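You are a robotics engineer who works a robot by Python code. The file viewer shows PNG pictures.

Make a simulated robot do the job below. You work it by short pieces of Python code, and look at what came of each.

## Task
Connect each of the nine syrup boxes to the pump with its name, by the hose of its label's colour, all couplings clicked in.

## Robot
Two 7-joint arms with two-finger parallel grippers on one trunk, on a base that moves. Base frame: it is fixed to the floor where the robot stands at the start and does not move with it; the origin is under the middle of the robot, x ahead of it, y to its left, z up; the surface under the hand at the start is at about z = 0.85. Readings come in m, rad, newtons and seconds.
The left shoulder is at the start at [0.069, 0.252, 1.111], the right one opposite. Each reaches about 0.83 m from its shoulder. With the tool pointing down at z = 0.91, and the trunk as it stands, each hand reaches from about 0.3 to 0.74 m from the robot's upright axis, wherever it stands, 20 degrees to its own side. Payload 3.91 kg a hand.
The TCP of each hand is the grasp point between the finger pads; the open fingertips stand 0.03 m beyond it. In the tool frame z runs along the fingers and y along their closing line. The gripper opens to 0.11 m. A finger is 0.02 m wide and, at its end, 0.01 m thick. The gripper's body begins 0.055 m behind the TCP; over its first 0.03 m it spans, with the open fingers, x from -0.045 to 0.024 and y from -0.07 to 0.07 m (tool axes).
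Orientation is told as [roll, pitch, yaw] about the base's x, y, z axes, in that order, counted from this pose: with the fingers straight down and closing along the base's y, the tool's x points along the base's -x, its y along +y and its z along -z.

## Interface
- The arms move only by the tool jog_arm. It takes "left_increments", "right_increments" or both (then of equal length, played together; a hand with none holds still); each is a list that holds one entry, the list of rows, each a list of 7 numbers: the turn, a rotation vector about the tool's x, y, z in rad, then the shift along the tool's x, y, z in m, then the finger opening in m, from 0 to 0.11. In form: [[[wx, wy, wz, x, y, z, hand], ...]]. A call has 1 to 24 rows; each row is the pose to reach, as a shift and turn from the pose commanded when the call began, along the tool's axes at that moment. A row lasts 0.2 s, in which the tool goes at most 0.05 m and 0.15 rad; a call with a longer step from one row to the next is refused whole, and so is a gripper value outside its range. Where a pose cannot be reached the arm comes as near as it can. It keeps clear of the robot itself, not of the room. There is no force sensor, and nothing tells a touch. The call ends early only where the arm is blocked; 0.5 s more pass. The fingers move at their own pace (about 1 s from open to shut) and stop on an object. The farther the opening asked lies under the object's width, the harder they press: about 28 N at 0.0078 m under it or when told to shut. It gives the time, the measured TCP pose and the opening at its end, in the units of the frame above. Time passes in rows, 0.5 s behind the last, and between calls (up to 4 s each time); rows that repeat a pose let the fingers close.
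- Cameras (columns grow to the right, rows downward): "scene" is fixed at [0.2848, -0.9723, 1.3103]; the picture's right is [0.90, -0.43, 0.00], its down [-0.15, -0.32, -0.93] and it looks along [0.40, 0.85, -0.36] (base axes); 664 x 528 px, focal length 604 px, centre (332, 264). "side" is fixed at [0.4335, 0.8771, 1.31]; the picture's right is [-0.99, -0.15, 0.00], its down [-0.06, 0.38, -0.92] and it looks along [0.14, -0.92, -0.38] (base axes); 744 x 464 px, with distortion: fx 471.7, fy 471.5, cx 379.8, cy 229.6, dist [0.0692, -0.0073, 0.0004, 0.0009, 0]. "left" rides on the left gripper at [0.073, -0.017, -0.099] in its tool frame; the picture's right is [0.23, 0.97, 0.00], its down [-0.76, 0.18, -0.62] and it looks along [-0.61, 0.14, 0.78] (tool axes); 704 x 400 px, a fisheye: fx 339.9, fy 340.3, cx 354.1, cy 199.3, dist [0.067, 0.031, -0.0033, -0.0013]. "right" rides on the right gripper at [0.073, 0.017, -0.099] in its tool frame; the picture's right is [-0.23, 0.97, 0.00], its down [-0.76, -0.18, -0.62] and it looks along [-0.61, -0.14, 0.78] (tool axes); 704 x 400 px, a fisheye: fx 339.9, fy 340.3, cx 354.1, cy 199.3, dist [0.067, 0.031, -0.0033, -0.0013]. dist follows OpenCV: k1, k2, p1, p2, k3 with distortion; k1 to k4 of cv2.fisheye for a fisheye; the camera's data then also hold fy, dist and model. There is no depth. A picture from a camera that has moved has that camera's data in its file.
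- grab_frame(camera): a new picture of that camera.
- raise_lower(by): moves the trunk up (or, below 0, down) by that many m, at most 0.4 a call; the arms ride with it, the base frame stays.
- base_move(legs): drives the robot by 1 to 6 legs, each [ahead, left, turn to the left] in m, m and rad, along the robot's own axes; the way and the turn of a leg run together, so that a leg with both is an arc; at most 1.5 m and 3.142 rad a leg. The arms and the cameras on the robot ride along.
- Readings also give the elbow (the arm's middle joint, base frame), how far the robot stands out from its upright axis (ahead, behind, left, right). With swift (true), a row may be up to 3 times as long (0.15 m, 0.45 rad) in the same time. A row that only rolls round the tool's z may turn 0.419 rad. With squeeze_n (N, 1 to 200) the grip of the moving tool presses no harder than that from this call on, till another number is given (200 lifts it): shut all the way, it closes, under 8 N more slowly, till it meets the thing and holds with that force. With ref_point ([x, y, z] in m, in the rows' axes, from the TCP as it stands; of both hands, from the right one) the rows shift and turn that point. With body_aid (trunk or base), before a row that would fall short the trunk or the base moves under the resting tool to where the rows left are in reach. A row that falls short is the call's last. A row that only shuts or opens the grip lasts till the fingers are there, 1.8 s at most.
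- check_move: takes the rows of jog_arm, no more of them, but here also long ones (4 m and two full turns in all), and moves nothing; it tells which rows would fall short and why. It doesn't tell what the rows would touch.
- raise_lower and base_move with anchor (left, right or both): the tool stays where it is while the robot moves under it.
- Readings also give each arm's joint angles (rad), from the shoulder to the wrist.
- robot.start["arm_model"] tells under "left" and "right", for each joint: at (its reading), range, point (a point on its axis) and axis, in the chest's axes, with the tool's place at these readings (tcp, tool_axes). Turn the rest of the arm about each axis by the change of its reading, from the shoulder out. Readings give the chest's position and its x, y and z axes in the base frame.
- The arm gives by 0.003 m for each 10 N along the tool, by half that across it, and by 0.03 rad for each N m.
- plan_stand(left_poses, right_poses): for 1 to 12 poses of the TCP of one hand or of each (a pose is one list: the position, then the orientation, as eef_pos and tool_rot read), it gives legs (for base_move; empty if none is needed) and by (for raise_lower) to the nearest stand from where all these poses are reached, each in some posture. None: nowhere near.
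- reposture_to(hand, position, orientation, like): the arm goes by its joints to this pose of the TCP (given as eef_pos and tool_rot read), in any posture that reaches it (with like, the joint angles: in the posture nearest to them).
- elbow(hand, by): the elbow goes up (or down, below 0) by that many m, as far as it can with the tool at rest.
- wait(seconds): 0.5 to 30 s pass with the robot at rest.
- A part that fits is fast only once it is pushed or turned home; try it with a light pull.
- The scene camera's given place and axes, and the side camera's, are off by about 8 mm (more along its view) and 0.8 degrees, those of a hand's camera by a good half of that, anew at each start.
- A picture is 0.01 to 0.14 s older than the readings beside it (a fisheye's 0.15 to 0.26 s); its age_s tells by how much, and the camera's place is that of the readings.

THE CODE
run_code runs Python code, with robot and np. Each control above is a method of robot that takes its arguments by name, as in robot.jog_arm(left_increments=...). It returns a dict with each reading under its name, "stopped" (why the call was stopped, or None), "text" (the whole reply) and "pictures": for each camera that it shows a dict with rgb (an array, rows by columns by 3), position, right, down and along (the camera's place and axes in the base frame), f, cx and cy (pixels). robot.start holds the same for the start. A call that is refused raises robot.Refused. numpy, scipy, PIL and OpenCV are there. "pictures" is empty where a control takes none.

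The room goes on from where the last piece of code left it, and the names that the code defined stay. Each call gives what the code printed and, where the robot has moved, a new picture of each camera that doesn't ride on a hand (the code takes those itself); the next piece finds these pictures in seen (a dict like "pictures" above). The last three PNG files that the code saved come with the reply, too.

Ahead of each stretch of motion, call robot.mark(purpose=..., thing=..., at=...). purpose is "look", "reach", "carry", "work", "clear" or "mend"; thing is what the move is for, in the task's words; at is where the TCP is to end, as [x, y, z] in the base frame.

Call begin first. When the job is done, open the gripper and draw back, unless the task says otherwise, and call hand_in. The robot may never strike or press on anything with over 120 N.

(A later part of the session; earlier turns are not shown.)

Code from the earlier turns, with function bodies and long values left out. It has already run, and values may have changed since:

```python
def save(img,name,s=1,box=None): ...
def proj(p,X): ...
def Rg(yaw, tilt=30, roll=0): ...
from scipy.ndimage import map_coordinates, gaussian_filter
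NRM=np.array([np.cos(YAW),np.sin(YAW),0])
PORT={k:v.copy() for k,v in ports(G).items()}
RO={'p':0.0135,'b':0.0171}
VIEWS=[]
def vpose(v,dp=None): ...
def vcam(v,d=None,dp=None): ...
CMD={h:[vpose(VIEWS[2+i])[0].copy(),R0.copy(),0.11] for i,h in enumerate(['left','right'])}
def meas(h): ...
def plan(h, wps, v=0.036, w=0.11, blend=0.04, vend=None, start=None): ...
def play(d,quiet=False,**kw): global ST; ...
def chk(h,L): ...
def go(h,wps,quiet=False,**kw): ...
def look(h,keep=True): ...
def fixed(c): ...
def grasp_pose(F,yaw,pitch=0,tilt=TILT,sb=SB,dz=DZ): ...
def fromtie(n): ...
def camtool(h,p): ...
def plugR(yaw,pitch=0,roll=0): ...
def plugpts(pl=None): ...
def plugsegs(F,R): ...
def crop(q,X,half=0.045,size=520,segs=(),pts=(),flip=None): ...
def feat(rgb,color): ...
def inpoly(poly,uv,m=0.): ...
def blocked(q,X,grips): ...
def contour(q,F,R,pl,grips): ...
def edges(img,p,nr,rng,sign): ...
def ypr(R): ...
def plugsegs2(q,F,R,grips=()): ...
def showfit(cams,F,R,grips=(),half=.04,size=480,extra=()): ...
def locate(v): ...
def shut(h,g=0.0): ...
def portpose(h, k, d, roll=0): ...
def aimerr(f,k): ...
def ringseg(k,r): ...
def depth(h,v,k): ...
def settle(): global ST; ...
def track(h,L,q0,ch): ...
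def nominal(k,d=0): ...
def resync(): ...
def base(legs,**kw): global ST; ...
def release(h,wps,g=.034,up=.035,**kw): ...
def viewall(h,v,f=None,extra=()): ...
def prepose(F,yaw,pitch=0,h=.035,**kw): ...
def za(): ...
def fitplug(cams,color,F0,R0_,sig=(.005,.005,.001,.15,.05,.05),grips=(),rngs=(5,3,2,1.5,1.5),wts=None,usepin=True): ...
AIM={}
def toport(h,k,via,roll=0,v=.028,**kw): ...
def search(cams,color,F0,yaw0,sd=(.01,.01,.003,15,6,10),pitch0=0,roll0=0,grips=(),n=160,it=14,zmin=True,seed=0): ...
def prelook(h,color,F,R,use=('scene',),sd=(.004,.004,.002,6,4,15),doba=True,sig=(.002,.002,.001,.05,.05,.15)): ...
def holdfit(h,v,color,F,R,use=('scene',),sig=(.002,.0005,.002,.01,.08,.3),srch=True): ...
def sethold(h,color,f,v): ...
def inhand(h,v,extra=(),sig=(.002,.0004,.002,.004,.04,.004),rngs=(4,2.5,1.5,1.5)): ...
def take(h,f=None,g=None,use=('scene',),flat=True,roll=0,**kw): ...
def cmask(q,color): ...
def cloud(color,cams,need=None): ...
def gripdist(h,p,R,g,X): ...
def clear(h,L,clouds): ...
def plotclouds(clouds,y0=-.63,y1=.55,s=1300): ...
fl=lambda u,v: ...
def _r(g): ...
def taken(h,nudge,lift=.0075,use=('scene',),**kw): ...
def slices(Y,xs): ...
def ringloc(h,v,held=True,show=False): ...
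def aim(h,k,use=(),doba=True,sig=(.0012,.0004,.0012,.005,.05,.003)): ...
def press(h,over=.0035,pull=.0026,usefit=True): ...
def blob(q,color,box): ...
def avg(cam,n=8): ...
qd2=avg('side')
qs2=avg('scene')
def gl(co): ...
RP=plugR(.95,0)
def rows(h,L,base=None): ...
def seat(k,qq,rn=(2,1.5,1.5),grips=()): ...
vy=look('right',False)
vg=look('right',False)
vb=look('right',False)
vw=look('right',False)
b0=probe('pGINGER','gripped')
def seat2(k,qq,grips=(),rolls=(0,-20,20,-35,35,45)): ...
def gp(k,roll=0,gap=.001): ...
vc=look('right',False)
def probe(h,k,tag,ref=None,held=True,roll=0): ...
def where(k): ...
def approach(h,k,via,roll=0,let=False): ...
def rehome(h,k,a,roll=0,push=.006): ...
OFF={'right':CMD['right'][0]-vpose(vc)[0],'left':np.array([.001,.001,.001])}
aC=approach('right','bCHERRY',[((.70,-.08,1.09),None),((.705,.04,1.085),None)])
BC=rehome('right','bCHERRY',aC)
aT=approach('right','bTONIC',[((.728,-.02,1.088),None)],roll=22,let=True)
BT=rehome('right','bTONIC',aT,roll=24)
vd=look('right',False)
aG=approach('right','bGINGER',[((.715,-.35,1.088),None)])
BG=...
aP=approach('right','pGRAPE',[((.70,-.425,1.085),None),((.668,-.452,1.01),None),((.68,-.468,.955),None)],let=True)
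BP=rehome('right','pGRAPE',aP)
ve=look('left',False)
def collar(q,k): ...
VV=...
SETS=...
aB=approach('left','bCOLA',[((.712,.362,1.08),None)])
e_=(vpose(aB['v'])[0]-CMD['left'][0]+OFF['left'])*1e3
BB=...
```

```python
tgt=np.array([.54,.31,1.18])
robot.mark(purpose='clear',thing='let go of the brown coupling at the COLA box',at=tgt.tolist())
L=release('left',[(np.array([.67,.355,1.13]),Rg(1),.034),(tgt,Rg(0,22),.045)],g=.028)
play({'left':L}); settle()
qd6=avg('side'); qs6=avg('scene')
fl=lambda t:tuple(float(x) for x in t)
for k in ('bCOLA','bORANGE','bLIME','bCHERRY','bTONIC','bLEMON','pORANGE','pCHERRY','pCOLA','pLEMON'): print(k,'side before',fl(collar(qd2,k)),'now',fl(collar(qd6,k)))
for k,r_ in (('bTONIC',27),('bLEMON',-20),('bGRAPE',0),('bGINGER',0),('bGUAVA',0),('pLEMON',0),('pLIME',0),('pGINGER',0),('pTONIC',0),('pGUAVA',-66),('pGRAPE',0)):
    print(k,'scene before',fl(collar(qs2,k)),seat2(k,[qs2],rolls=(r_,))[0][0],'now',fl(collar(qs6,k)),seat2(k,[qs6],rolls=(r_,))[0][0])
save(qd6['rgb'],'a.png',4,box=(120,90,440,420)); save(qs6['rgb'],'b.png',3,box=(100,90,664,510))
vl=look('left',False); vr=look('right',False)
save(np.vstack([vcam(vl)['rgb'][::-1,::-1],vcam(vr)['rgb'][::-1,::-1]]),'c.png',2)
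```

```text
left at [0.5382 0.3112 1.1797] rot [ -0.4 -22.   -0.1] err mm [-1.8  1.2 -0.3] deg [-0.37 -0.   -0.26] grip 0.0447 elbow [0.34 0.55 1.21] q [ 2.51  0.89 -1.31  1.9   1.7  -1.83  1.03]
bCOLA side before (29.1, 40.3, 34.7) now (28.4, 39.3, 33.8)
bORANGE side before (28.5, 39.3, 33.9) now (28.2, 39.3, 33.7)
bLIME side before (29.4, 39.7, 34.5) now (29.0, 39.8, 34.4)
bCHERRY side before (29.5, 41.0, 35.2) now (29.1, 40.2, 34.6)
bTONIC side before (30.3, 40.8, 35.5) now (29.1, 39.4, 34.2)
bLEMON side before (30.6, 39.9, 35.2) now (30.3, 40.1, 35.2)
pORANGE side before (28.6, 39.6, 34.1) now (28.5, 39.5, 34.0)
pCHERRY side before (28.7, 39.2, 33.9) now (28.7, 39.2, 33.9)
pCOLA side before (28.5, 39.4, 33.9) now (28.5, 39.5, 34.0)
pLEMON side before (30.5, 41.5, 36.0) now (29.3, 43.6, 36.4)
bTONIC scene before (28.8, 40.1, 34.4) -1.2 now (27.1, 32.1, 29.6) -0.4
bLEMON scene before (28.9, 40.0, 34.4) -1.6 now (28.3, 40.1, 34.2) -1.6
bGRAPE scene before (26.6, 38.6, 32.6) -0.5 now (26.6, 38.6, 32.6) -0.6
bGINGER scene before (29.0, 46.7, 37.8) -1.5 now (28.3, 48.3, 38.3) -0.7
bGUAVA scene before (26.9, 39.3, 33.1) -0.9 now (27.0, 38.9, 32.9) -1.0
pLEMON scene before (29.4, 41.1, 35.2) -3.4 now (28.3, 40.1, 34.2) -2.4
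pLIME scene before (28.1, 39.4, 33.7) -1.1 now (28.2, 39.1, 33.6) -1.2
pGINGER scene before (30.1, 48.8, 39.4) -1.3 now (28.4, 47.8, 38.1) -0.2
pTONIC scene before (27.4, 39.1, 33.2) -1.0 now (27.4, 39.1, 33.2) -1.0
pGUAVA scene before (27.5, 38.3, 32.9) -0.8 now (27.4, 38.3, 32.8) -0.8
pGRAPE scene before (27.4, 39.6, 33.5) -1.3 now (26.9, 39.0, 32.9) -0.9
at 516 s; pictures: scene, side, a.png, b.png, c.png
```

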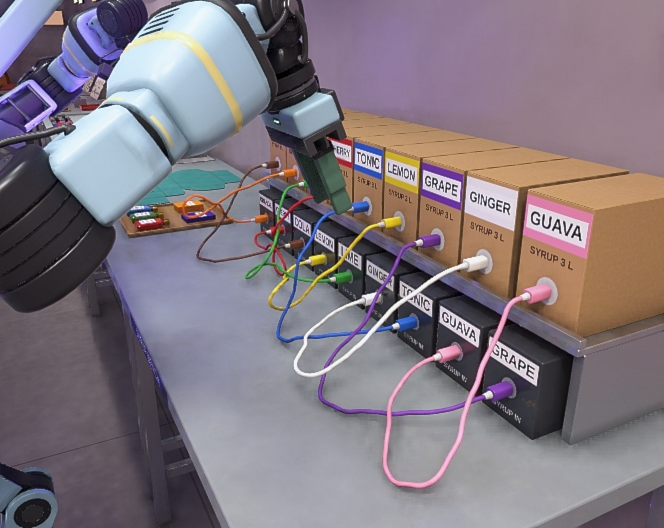

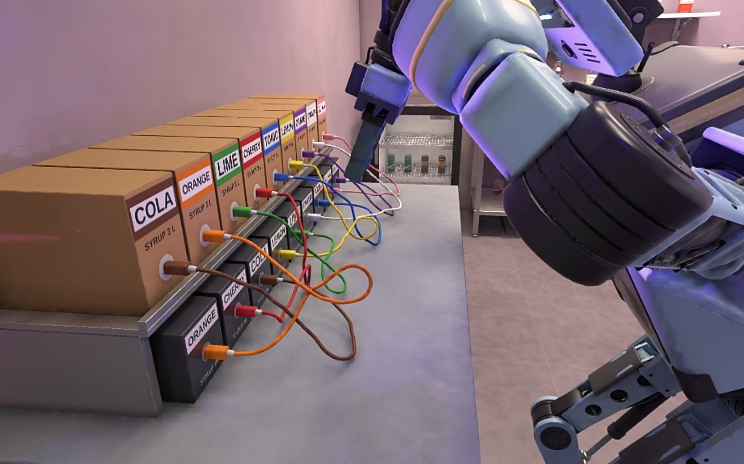

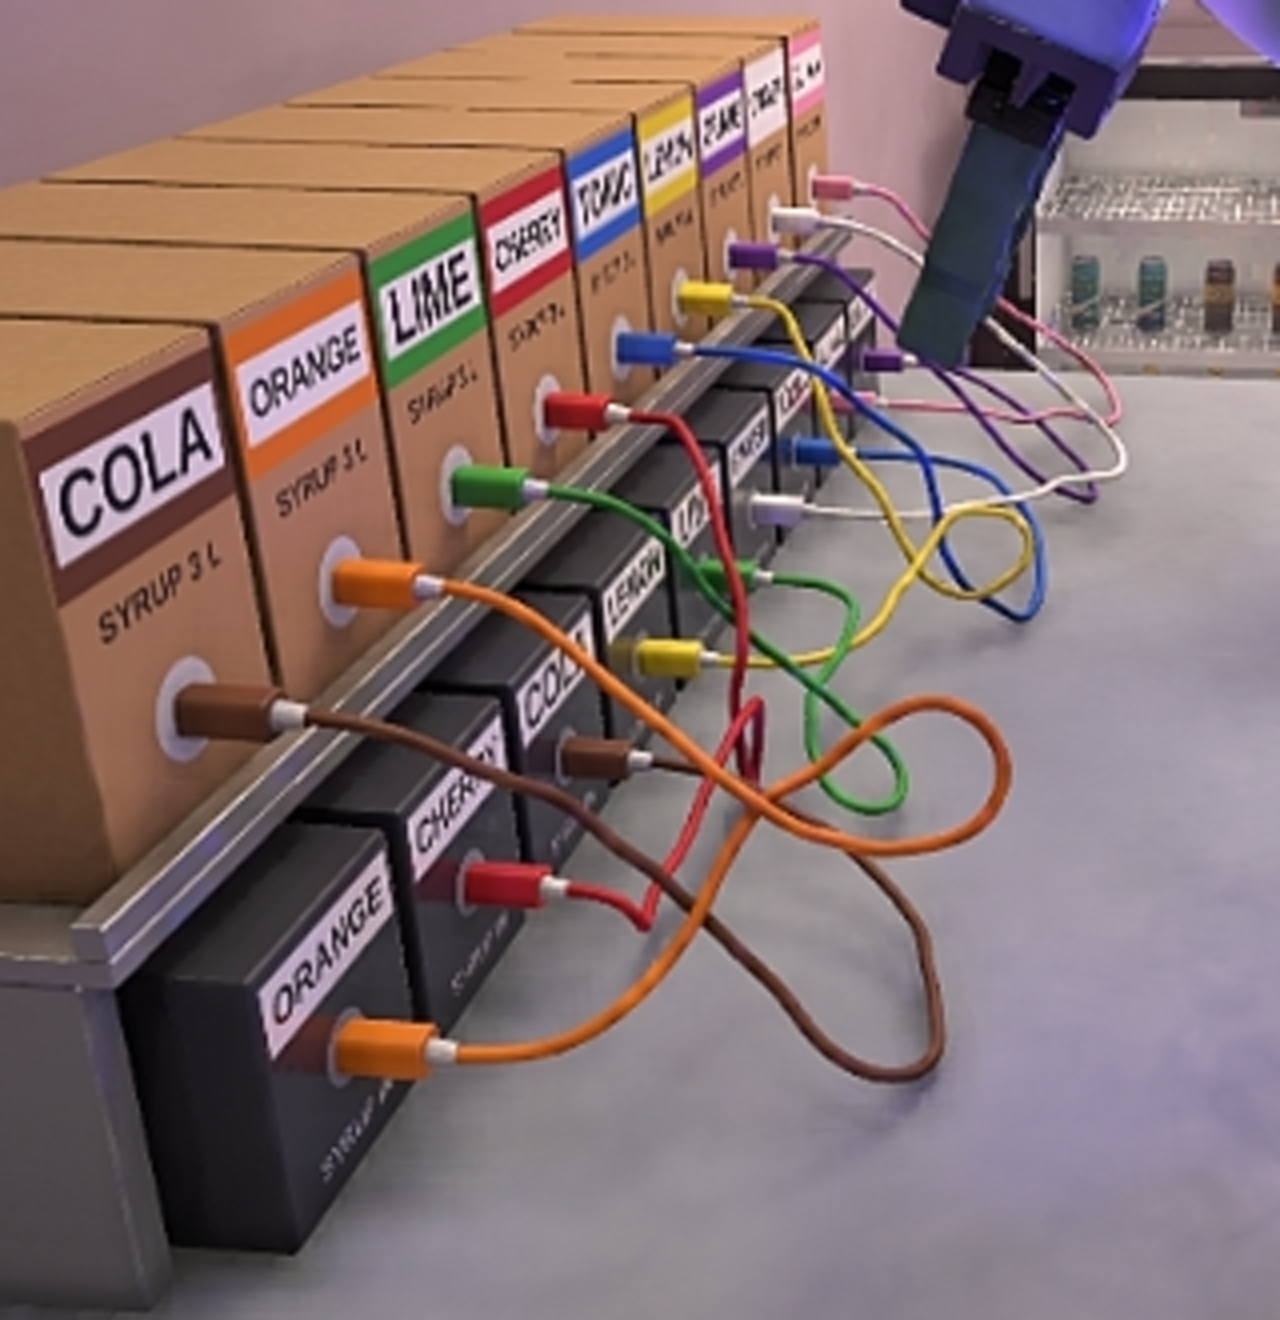

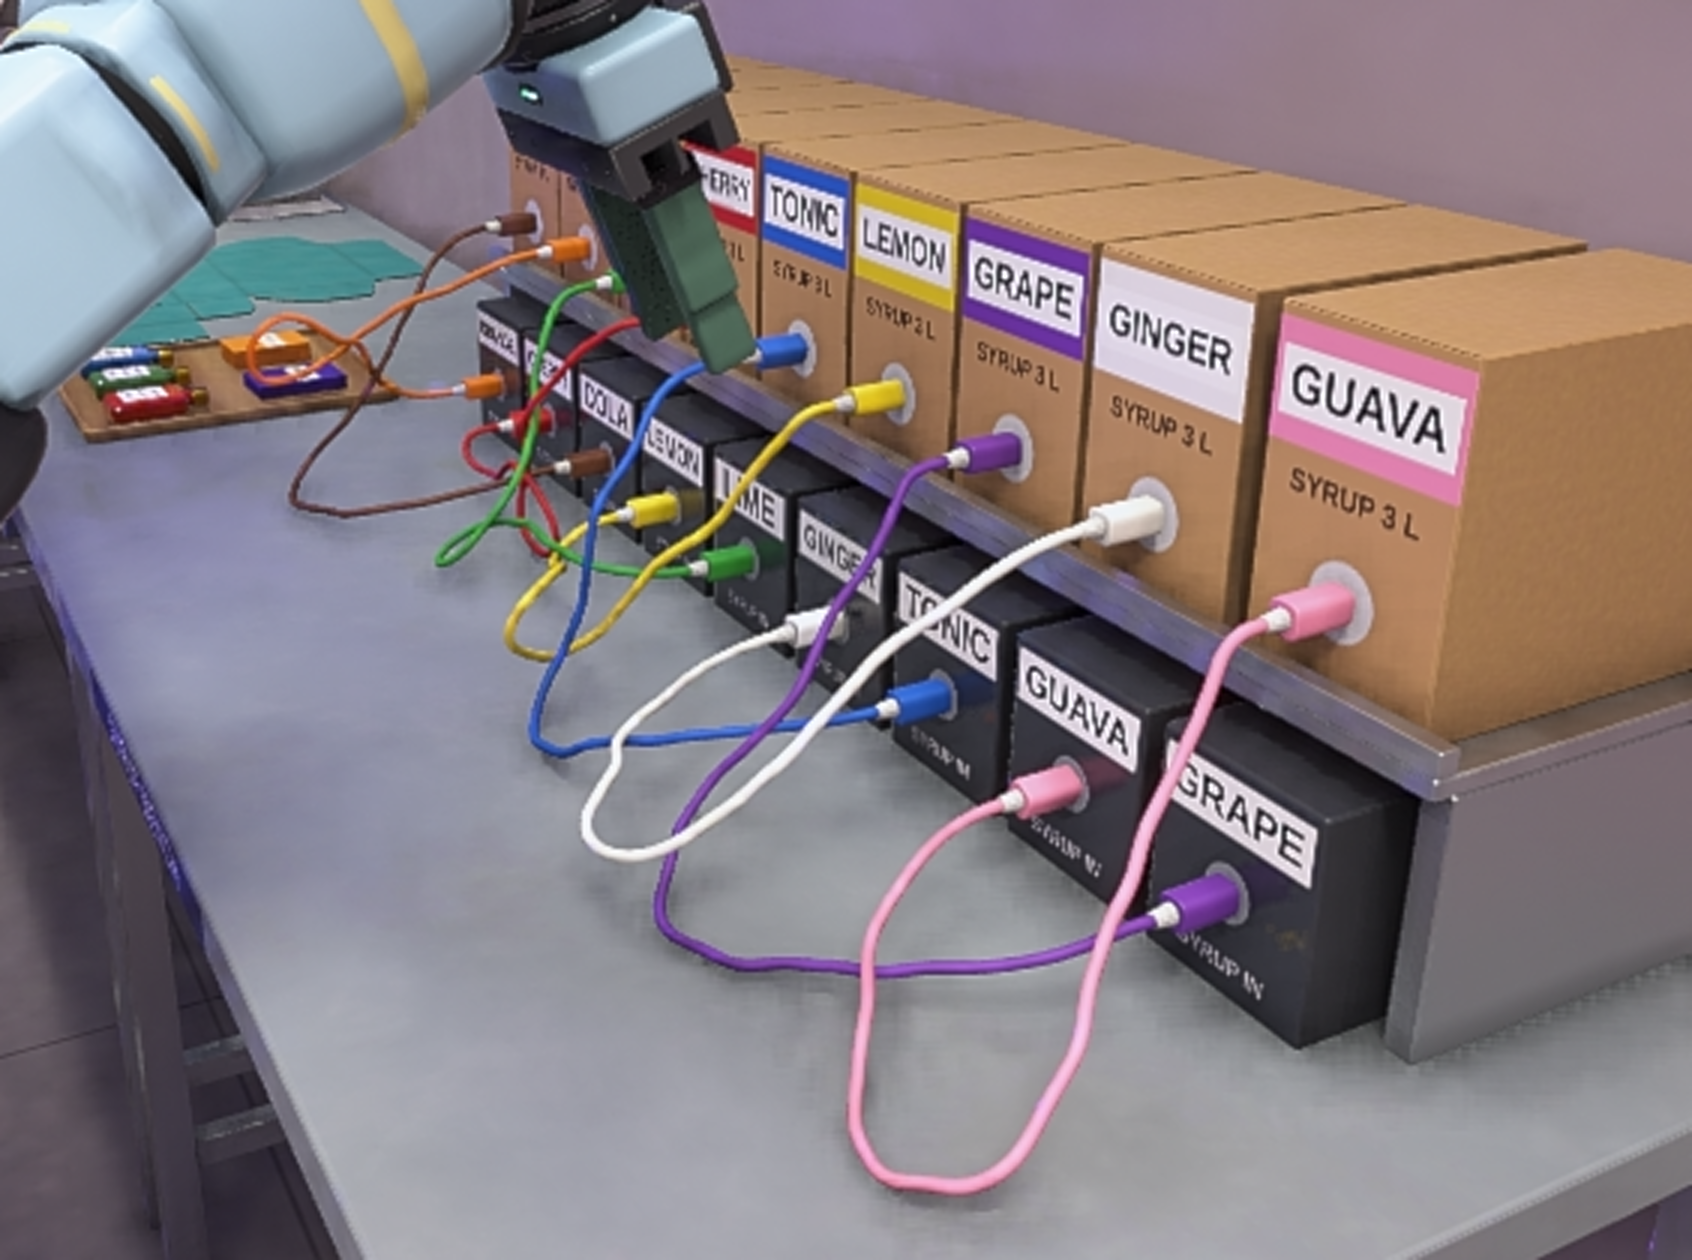

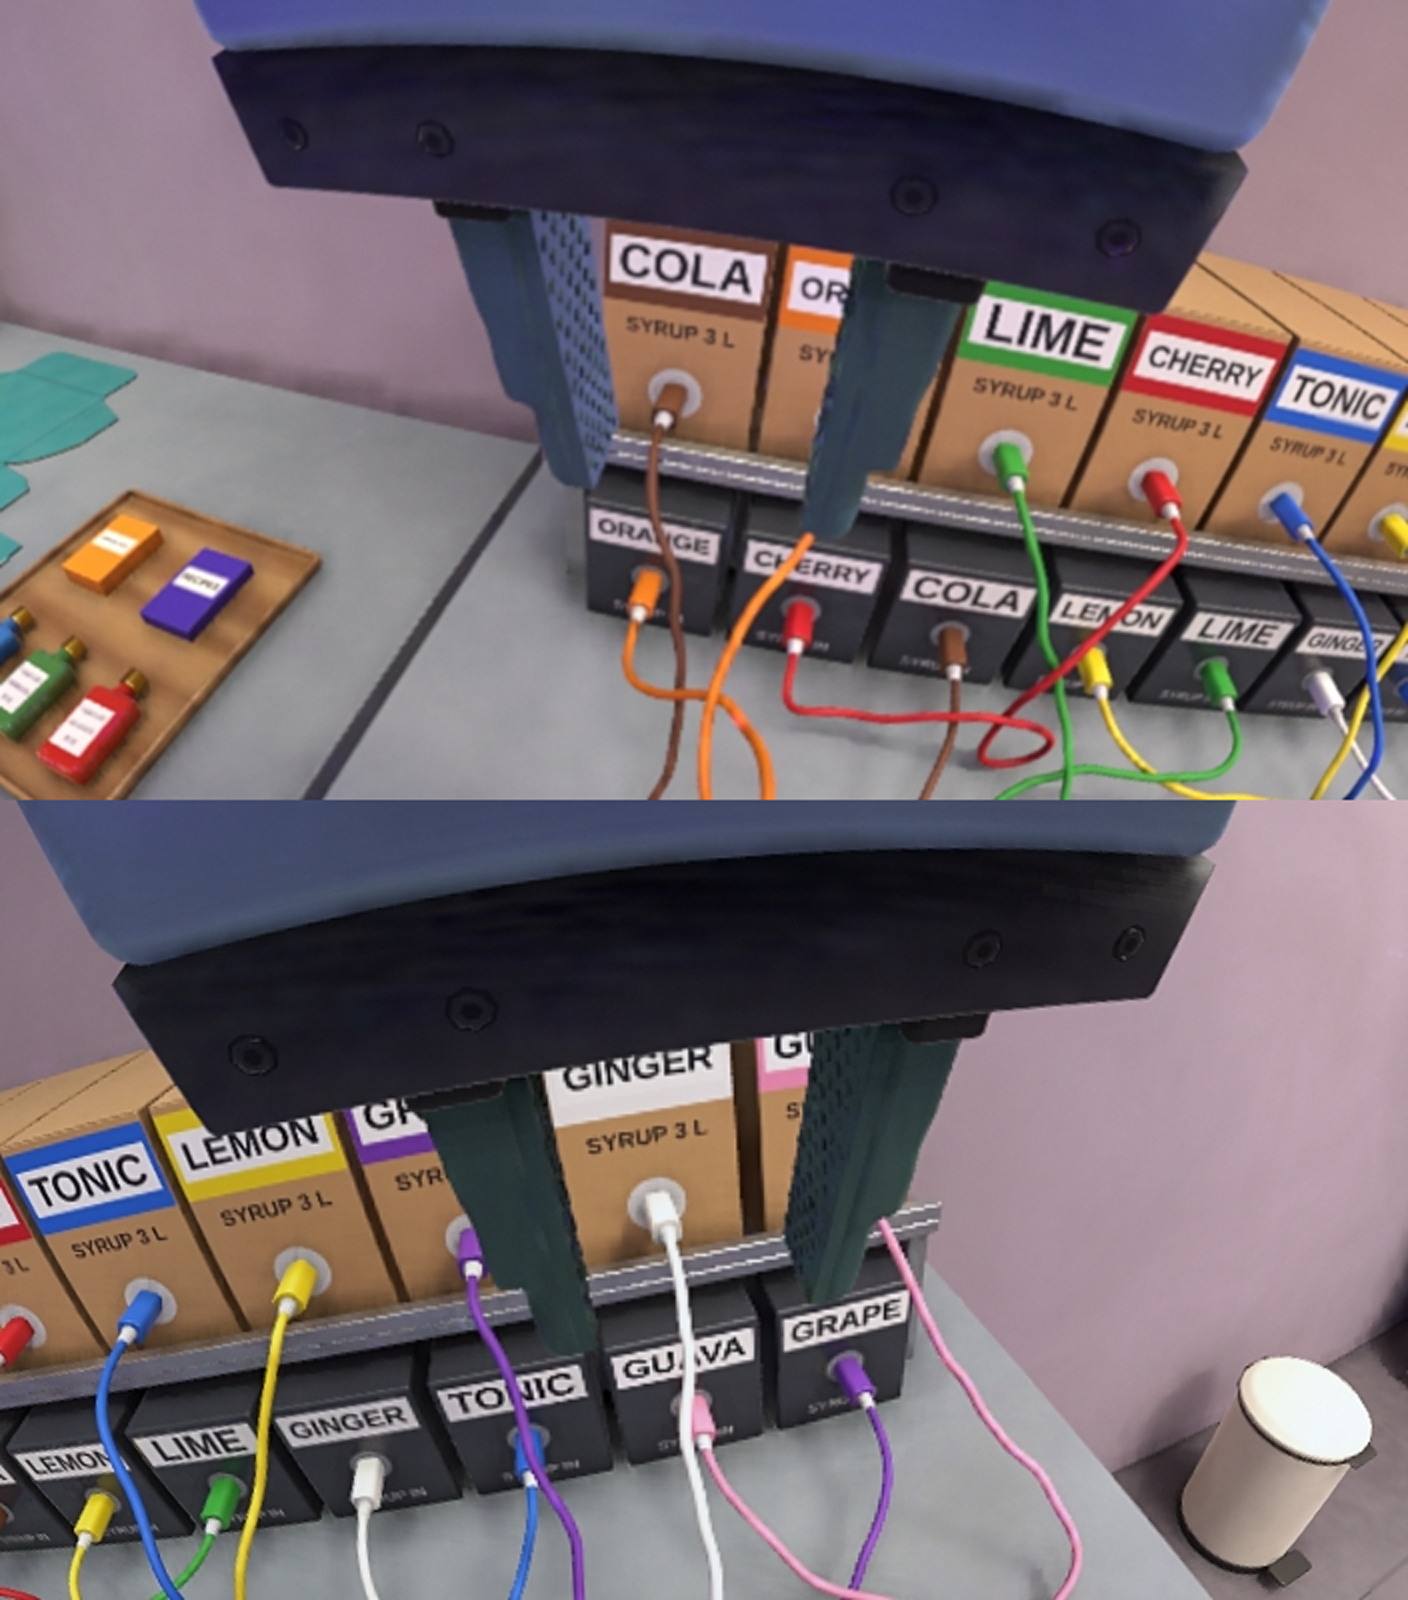

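Request:
hand_in()

```text
Handed in.
```

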